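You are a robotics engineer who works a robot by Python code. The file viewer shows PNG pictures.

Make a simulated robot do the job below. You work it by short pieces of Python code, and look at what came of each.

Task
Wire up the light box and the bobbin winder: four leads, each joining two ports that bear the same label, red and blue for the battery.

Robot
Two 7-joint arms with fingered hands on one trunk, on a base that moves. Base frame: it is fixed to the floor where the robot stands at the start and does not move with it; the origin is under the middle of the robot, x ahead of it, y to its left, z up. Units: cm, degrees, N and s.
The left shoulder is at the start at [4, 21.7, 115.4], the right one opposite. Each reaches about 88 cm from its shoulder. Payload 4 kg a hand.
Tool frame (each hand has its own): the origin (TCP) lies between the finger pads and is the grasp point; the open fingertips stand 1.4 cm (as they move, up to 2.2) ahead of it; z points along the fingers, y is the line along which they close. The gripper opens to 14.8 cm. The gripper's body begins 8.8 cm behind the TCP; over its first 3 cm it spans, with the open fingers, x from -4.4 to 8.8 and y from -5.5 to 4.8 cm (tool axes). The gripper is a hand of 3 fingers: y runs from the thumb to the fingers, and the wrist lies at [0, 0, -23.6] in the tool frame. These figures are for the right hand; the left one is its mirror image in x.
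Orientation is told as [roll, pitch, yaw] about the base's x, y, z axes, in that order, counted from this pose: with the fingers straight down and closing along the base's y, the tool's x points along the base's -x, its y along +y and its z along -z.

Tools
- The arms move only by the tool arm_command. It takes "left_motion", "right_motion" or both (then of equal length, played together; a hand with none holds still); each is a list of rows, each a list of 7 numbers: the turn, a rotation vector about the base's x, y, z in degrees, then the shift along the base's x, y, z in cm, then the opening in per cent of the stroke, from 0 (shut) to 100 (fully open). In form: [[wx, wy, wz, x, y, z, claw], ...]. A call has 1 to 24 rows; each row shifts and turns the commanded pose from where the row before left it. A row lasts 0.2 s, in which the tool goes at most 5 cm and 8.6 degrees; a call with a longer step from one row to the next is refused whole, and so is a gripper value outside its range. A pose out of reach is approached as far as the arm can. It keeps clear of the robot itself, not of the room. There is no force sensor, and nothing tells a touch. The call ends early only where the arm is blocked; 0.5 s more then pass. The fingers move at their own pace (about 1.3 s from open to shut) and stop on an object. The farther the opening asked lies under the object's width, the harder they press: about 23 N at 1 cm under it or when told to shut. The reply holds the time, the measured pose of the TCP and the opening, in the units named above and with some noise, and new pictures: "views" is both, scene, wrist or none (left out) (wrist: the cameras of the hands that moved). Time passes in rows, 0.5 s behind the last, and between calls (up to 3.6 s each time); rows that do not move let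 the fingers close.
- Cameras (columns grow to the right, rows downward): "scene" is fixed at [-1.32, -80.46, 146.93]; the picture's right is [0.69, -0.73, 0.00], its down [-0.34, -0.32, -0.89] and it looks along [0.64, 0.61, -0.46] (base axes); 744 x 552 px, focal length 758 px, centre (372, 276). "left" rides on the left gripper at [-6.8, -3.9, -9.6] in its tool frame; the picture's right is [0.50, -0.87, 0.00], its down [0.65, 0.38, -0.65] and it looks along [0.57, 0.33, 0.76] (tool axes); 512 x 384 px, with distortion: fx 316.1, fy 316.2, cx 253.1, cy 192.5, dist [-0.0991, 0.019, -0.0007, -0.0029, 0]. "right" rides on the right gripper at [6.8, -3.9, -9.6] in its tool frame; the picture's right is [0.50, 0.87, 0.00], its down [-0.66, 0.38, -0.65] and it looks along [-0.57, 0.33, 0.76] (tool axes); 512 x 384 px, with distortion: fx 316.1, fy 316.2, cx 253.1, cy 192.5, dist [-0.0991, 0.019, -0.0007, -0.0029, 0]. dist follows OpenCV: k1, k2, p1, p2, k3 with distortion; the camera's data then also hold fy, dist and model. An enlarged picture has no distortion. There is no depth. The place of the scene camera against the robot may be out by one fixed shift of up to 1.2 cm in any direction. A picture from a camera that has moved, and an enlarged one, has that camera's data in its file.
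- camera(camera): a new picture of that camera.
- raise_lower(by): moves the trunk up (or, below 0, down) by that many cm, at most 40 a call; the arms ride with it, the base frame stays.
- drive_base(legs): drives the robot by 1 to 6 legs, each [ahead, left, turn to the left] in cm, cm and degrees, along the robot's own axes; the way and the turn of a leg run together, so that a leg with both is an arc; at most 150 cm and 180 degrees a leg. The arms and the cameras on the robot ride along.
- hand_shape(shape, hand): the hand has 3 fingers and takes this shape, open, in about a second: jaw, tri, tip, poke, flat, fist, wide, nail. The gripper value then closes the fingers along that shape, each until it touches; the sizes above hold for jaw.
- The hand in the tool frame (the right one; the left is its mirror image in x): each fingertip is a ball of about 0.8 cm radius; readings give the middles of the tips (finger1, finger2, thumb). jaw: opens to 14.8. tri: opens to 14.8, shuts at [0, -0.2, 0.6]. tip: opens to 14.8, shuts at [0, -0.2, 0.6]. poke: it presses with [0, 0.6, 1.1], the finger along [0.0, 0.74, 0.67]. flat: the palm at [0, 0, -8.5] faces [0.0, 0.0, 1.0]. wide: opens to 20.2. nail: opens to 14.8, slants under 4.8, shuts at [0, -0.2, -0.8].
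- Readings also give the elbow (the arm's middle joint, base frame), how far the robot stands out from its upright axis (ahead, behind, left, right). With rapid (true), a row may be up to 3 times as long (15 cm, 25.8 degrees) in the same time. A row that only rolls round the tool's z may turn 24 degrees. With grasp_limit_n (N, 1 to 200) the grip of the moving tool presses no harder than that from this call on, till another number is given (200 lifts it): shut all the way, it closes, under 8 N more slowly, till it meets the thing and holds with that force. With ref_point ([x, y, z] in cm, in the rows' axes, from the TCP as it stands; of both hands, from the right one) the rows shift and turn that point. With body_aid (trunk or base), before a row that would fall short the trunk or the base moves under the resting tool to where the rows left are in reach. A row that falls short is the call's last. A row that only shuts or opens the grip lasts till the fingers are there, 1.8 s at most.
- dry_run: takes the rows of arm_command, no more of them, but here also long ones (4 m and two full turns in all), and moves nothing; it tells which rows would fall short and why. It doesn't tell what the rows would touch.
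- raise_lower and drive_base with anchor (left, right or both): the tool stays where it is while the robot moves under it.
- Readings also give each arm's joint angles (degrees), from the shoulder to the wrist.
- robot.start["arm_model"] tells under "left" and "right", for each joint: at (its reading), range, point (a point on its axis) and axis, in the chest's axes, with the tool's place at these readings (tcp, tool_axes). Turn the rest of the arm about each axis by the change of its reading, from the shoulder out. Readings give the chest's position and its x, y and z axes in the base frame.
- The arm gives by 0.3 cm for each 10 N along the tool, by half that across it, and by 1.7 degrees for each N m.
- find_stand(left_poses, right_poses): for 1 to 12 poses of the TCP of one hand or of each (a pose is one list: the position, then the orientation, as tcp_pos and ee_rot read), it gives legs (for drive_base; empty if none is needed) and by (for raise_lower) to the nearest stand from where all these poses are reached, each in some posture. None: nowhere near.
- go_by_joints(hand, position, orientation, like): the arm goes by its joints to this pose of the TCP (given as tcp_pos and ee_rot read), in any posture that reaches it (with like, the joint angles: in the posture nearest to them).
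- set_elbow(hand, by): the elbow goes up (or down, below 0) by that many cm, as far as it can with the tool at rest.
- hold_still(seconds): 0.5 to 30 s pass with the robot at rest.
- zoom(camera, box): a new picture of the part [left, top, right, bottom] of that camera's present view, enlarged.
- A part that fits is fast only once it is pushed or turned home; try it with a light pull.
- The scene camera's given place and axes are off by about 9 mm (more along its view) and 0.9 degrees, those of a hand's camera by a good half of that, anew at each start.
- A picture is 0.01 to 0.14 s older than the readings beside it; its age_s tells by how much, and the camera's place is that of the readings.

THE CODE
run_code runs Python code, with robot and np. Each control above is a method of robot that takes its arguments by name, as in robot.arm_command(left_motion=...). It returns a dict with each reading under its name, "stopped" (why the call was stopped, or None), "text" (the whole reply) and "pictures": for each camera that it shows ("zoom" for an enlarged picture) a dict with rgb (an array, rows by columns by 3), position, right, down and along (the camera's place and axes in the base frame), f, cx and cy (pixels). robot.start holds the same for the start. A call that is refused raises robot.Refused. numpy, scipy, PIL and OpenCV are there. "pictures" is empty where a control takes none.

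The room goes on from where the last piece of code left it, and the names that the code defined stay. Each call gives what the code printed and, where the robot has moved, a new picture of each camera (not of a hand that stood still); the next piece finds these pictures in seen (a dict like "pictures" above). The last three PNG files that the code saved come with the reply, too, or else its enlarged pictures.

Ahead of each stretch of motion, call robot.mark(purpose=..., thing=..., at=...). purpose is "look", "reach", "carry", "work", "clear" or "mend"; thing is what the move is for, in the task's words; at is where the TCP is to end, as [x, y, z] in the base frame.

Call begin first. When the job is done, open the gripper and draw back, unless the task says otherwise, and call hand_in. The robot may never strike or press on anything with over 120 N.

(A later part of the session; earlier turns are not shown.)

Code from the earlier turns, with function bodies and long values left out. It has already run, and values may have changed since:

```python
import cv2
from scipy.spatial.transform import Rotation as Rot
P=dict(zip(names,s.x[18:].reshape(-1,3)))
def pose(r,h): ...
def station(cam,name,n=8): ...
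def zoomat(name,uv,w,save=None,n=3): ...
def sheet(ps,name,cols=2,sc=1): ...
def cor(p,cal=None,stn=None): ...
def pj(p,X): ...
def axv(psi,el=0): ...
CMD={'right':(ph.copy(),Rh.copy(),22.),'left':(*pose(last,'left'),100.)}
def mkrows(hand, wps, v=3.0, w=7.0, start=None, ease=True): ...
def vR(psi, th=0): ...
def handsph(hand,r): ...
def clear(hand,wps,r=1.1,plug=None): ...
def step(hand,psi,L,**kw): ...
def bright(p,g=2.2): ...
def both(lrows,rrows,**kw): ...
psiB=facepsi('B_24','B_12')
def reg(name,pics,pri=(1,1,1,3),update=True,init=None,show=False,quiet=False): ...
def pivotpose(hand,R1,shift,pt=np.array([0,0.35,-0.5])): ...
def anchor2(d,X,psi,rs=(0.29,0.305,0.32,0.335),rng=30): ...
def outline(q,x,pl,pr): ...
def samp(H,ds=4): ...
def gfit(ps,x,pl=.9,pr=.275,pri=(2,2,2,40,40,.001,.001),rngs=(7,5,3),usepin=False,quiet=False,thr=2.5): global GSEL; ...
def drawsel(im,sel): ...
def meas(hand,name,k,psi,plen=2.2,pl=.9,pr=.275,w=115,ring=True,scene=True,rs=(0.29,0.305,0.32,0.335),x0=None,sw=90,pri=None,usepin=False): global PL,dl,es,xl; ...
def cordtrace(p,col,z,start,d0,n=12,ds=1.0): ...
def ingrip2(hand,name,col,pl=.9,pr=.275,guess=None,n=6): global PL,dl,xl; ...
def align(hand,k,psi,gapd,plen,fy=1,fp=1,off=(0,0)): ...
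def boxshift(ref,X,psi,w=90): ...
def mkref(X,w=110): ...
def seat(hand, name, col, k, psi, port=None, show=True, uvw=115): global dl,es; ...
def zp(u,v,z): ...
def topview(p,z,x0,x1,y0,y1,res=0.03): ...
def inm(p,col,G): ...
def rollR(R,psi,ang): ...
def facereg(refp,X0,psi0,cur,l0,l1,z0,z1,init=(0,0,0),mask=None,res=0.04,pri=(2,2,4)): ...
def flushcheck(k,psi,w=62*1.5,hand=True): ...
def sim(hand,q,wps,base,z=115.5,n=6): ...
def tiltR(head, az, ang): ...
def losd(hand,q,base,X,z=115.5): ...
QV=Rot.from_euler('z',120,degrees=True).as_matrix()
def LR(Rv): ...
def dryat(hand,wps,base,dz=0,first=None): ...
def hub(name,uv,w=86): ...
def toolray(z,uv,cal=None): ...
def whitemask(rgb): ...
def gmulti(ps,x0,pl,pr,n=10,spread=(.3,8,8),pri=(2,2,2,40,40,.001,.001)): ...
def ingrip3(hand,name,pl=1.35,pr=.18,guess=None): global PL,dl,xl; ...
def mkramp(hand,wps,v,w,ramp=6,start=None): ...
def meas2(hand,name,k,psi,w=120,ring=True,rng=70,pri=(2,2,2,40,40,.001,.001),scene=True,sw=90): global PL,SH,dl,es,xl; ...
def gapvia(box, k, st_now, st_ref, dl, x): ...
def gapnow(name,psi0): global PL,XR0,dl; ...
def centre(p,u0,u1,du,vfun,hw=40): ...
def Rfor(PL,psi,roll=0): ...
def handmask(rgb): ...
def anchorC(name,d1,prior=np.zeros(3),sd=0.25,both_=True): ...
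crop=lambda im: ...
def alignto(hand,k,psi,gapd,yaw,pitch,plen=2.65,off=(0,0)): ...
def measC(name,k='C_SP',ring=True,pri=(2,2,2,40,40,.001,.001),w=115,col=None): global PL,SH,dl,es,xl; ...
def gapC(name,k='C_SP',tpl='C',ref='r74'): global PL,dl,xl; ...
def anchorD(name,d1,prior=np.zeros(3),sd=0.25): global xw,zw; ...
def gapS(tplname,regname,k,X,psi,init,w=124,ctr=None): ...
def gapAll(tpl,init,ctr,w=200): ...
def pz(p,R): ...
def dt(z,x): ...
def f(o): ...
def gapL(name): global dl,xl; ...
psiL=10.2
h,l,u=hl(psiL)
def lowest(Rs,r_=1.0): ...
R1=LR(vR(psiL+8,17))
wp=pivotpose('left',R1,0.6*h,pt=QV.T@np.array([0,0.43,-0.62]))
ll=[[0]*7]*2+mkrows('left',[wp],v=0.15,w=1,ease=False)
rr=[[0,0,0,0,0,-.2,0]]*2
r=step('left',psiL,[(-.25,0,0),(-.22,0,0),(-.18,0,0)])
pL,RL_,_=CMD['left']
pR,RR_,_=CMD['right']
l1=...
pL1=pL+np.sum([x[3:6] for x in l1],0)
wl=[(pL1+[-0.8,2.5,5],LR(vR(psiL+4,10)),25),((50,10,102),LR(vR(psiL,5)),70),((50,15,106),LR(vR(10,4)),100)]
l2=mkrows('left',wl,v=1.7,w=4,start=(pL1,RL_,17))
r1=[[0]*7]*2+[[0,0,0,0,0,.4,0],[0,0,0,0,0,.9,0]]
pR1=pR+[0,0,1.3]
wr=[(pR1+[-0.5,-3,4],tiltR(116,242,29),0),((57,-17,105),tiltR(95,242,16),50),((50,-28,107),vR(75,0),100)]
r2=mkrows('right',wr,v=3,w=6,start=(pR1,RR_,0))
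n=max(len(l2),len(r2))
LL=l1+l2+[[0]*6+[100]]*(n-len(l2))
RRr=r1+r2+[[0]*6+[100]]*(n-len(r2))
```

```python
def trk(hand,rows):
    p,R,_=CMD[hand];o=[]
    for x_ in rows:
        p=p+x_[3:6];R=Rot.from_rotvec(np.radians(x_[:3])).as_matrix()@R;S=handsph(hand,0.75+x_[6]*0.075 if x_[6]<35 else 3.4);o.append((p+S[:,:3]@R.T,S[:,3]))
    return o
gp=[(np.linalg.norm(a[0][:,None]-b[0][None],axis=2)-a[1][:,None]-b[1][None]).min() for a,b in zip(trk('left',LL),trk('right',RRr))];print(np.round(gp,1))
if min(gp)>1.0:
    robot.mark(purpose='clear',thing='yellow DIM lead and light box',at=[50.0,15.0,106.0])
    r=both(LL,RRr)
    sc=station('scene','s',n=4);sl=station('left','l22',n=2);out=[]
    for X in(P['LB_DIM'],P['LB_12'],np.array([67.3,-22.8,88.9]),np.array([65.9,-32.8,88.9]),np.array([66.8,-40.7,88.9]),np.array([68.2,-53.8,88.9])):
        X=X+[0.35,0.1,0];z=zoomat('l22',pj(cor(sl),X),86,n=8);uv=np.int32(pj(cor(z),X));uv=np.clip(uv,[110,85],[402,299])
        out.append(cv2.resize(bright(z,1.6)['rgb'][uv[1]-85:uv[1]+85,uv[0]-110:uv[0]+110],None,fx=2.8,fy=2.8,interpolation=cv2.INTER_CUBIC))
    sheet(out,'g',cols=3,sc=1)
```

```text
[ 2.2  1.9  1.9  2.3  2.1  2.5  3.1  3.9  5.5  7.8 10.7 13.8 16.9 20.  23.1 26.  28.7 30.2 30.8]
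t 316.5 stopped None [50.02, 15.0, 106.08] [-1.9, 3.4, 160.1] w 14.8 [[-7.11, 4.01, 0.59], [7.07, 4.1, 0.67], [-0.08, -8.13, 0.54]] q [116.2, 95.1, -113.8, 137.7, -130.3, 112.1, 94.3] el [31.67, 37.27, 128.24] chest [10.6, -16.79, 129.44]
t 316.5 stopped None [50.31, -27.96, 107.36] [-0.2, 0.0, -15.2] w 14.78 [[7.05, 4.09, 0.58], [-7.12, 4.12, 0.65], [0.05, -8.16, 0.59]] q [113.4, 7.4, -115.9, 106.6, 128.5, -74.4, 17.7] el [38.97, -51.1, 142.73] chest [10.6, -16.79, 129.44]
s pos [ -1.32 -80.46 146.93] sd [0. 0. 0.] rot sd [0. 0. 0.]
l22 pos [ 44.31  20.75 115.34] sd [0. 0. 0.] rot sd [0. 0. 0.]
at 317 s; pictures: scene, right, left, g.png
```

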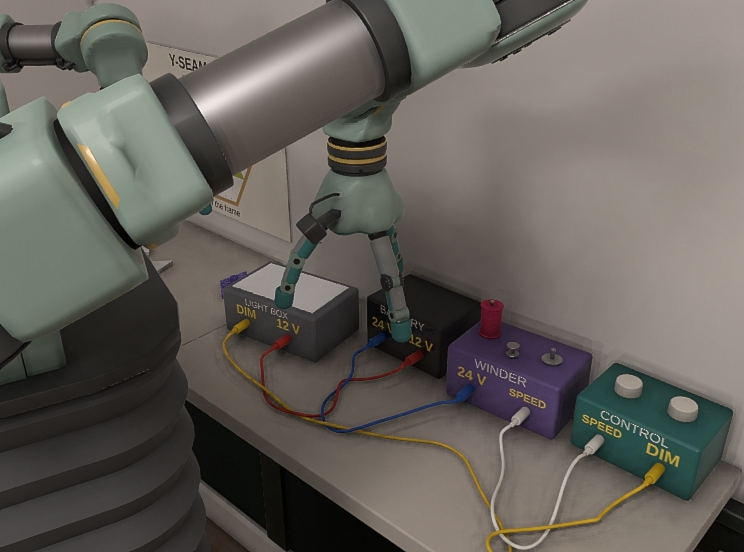

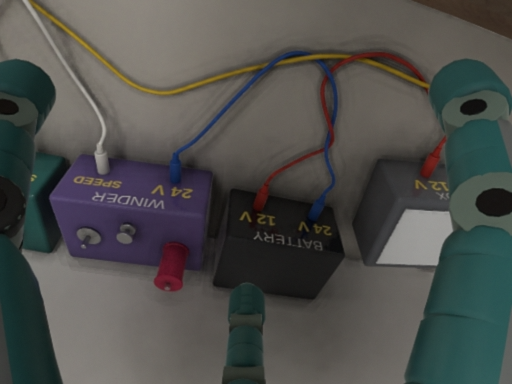

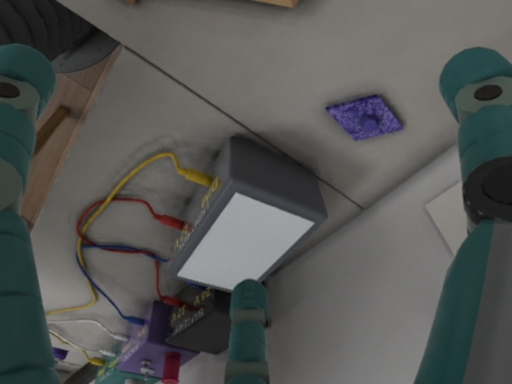

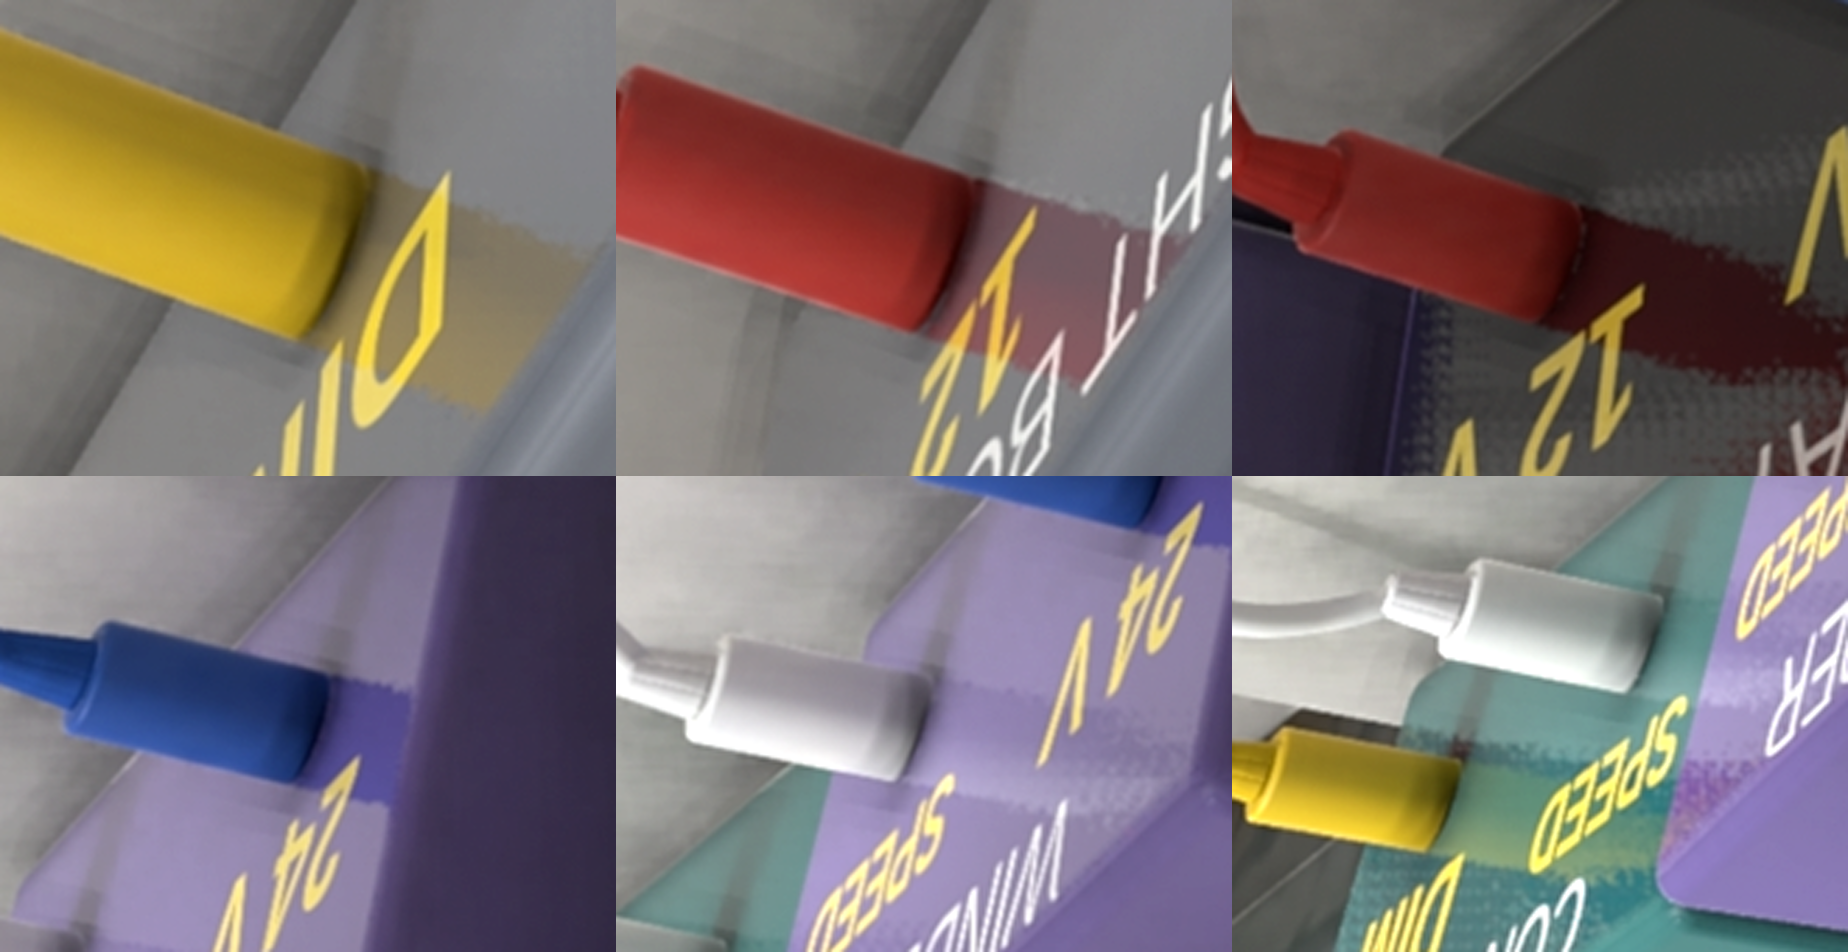

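```python
s0=dict(robot.start['pictures']['scene']);s0['cam']='scene'
for nm,i0,i1 in(('LB',[56.3,-6.3,88.92,13.5],[57.5,-6,88.92,10]),('W',[64.8,-32.7,88.95,1.5],[65.64,-32.8,88.95,5.6]),('B',[67.1,-22.84,88.95,.8],[67.18,-22.84,88.95,.8])):
    a,oa=reg(nm,[s0],update=False,pri=(2,2,.02,5),init=i0);b,ob=reg(nm,[sc],update=False,pri=(2,2,.02,5),init=i1)
    print('==',nm,{k:round(float(np.linalg.norm(ob[k]-oa[k])),2) for k in oa},'turn %.1f'%(b[3]-a[3]))
z=zoomat('s',pj(cor(sc),P['B_24']-axv(psiB)),124,n=6);sheet([bright(z,1.7)['rgb']],'g',cols=1,sc=1.2)
```

```text
reg LB [56.13 -5.87 88.91  8.87] moved [-0.67  0.25 -0.01 -2.53] rms 0.169 seen 0.99
reg LB [57.58 -5.84 88.91  9.98] moved [ 0.78  0.28 -0.01 -1.42] rms 0.162 seen 0.99
== LB {'LB_12': 1.45, 'LB_DIM': 1.3} turn 1.1
reg W [ 64.92 -32.58  88.94   1.99] moved [ 0.04  0.08 -0.01 -0.01] rms 0.141 seen 0.99
reg W [ 65.68 -32.74  88.94   5.64] moved [ 0.79 -0.08 -0.01  3.64] rms 0.140 seen 0.99
== W {'W_24': 0.77, 'W_SP': 1.27} turn 3.7
reg B [ 67.19 -22.78  88.98   0.89] moved [0.01 0.06 0.03 0.08] rms 0.125 seen 0.99
reg B [ 67.17 -22.79  88.98   0.84] moved [-0.    0.05  0.03  0.03] rms 0.100 seen 0.68
== B {'B_12': 0.01, 'B_24': 0.01} turn -0.0
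at 317 s; pictures: g.png
```

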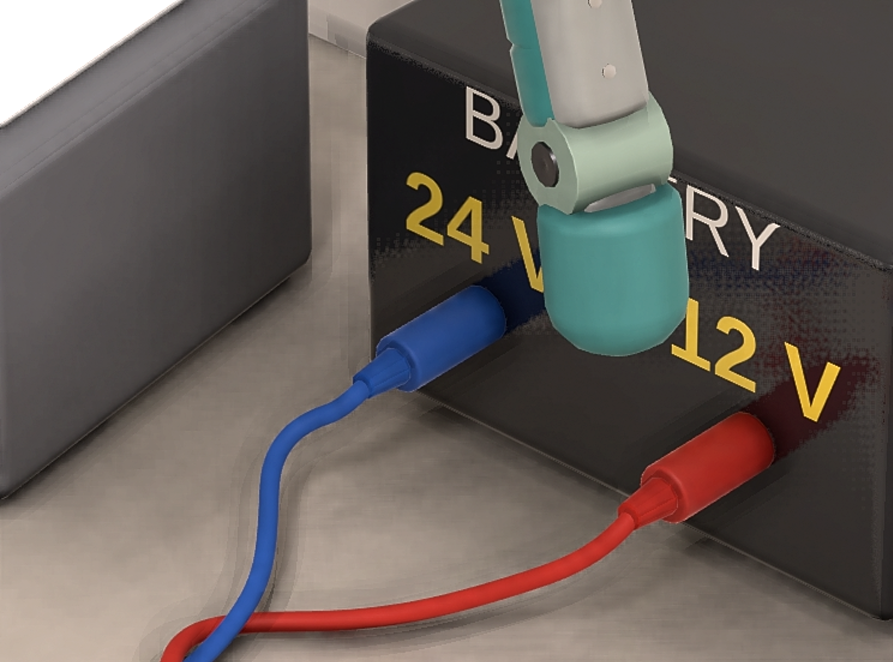

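Request:
hand_in()

```text
Handed in.
```

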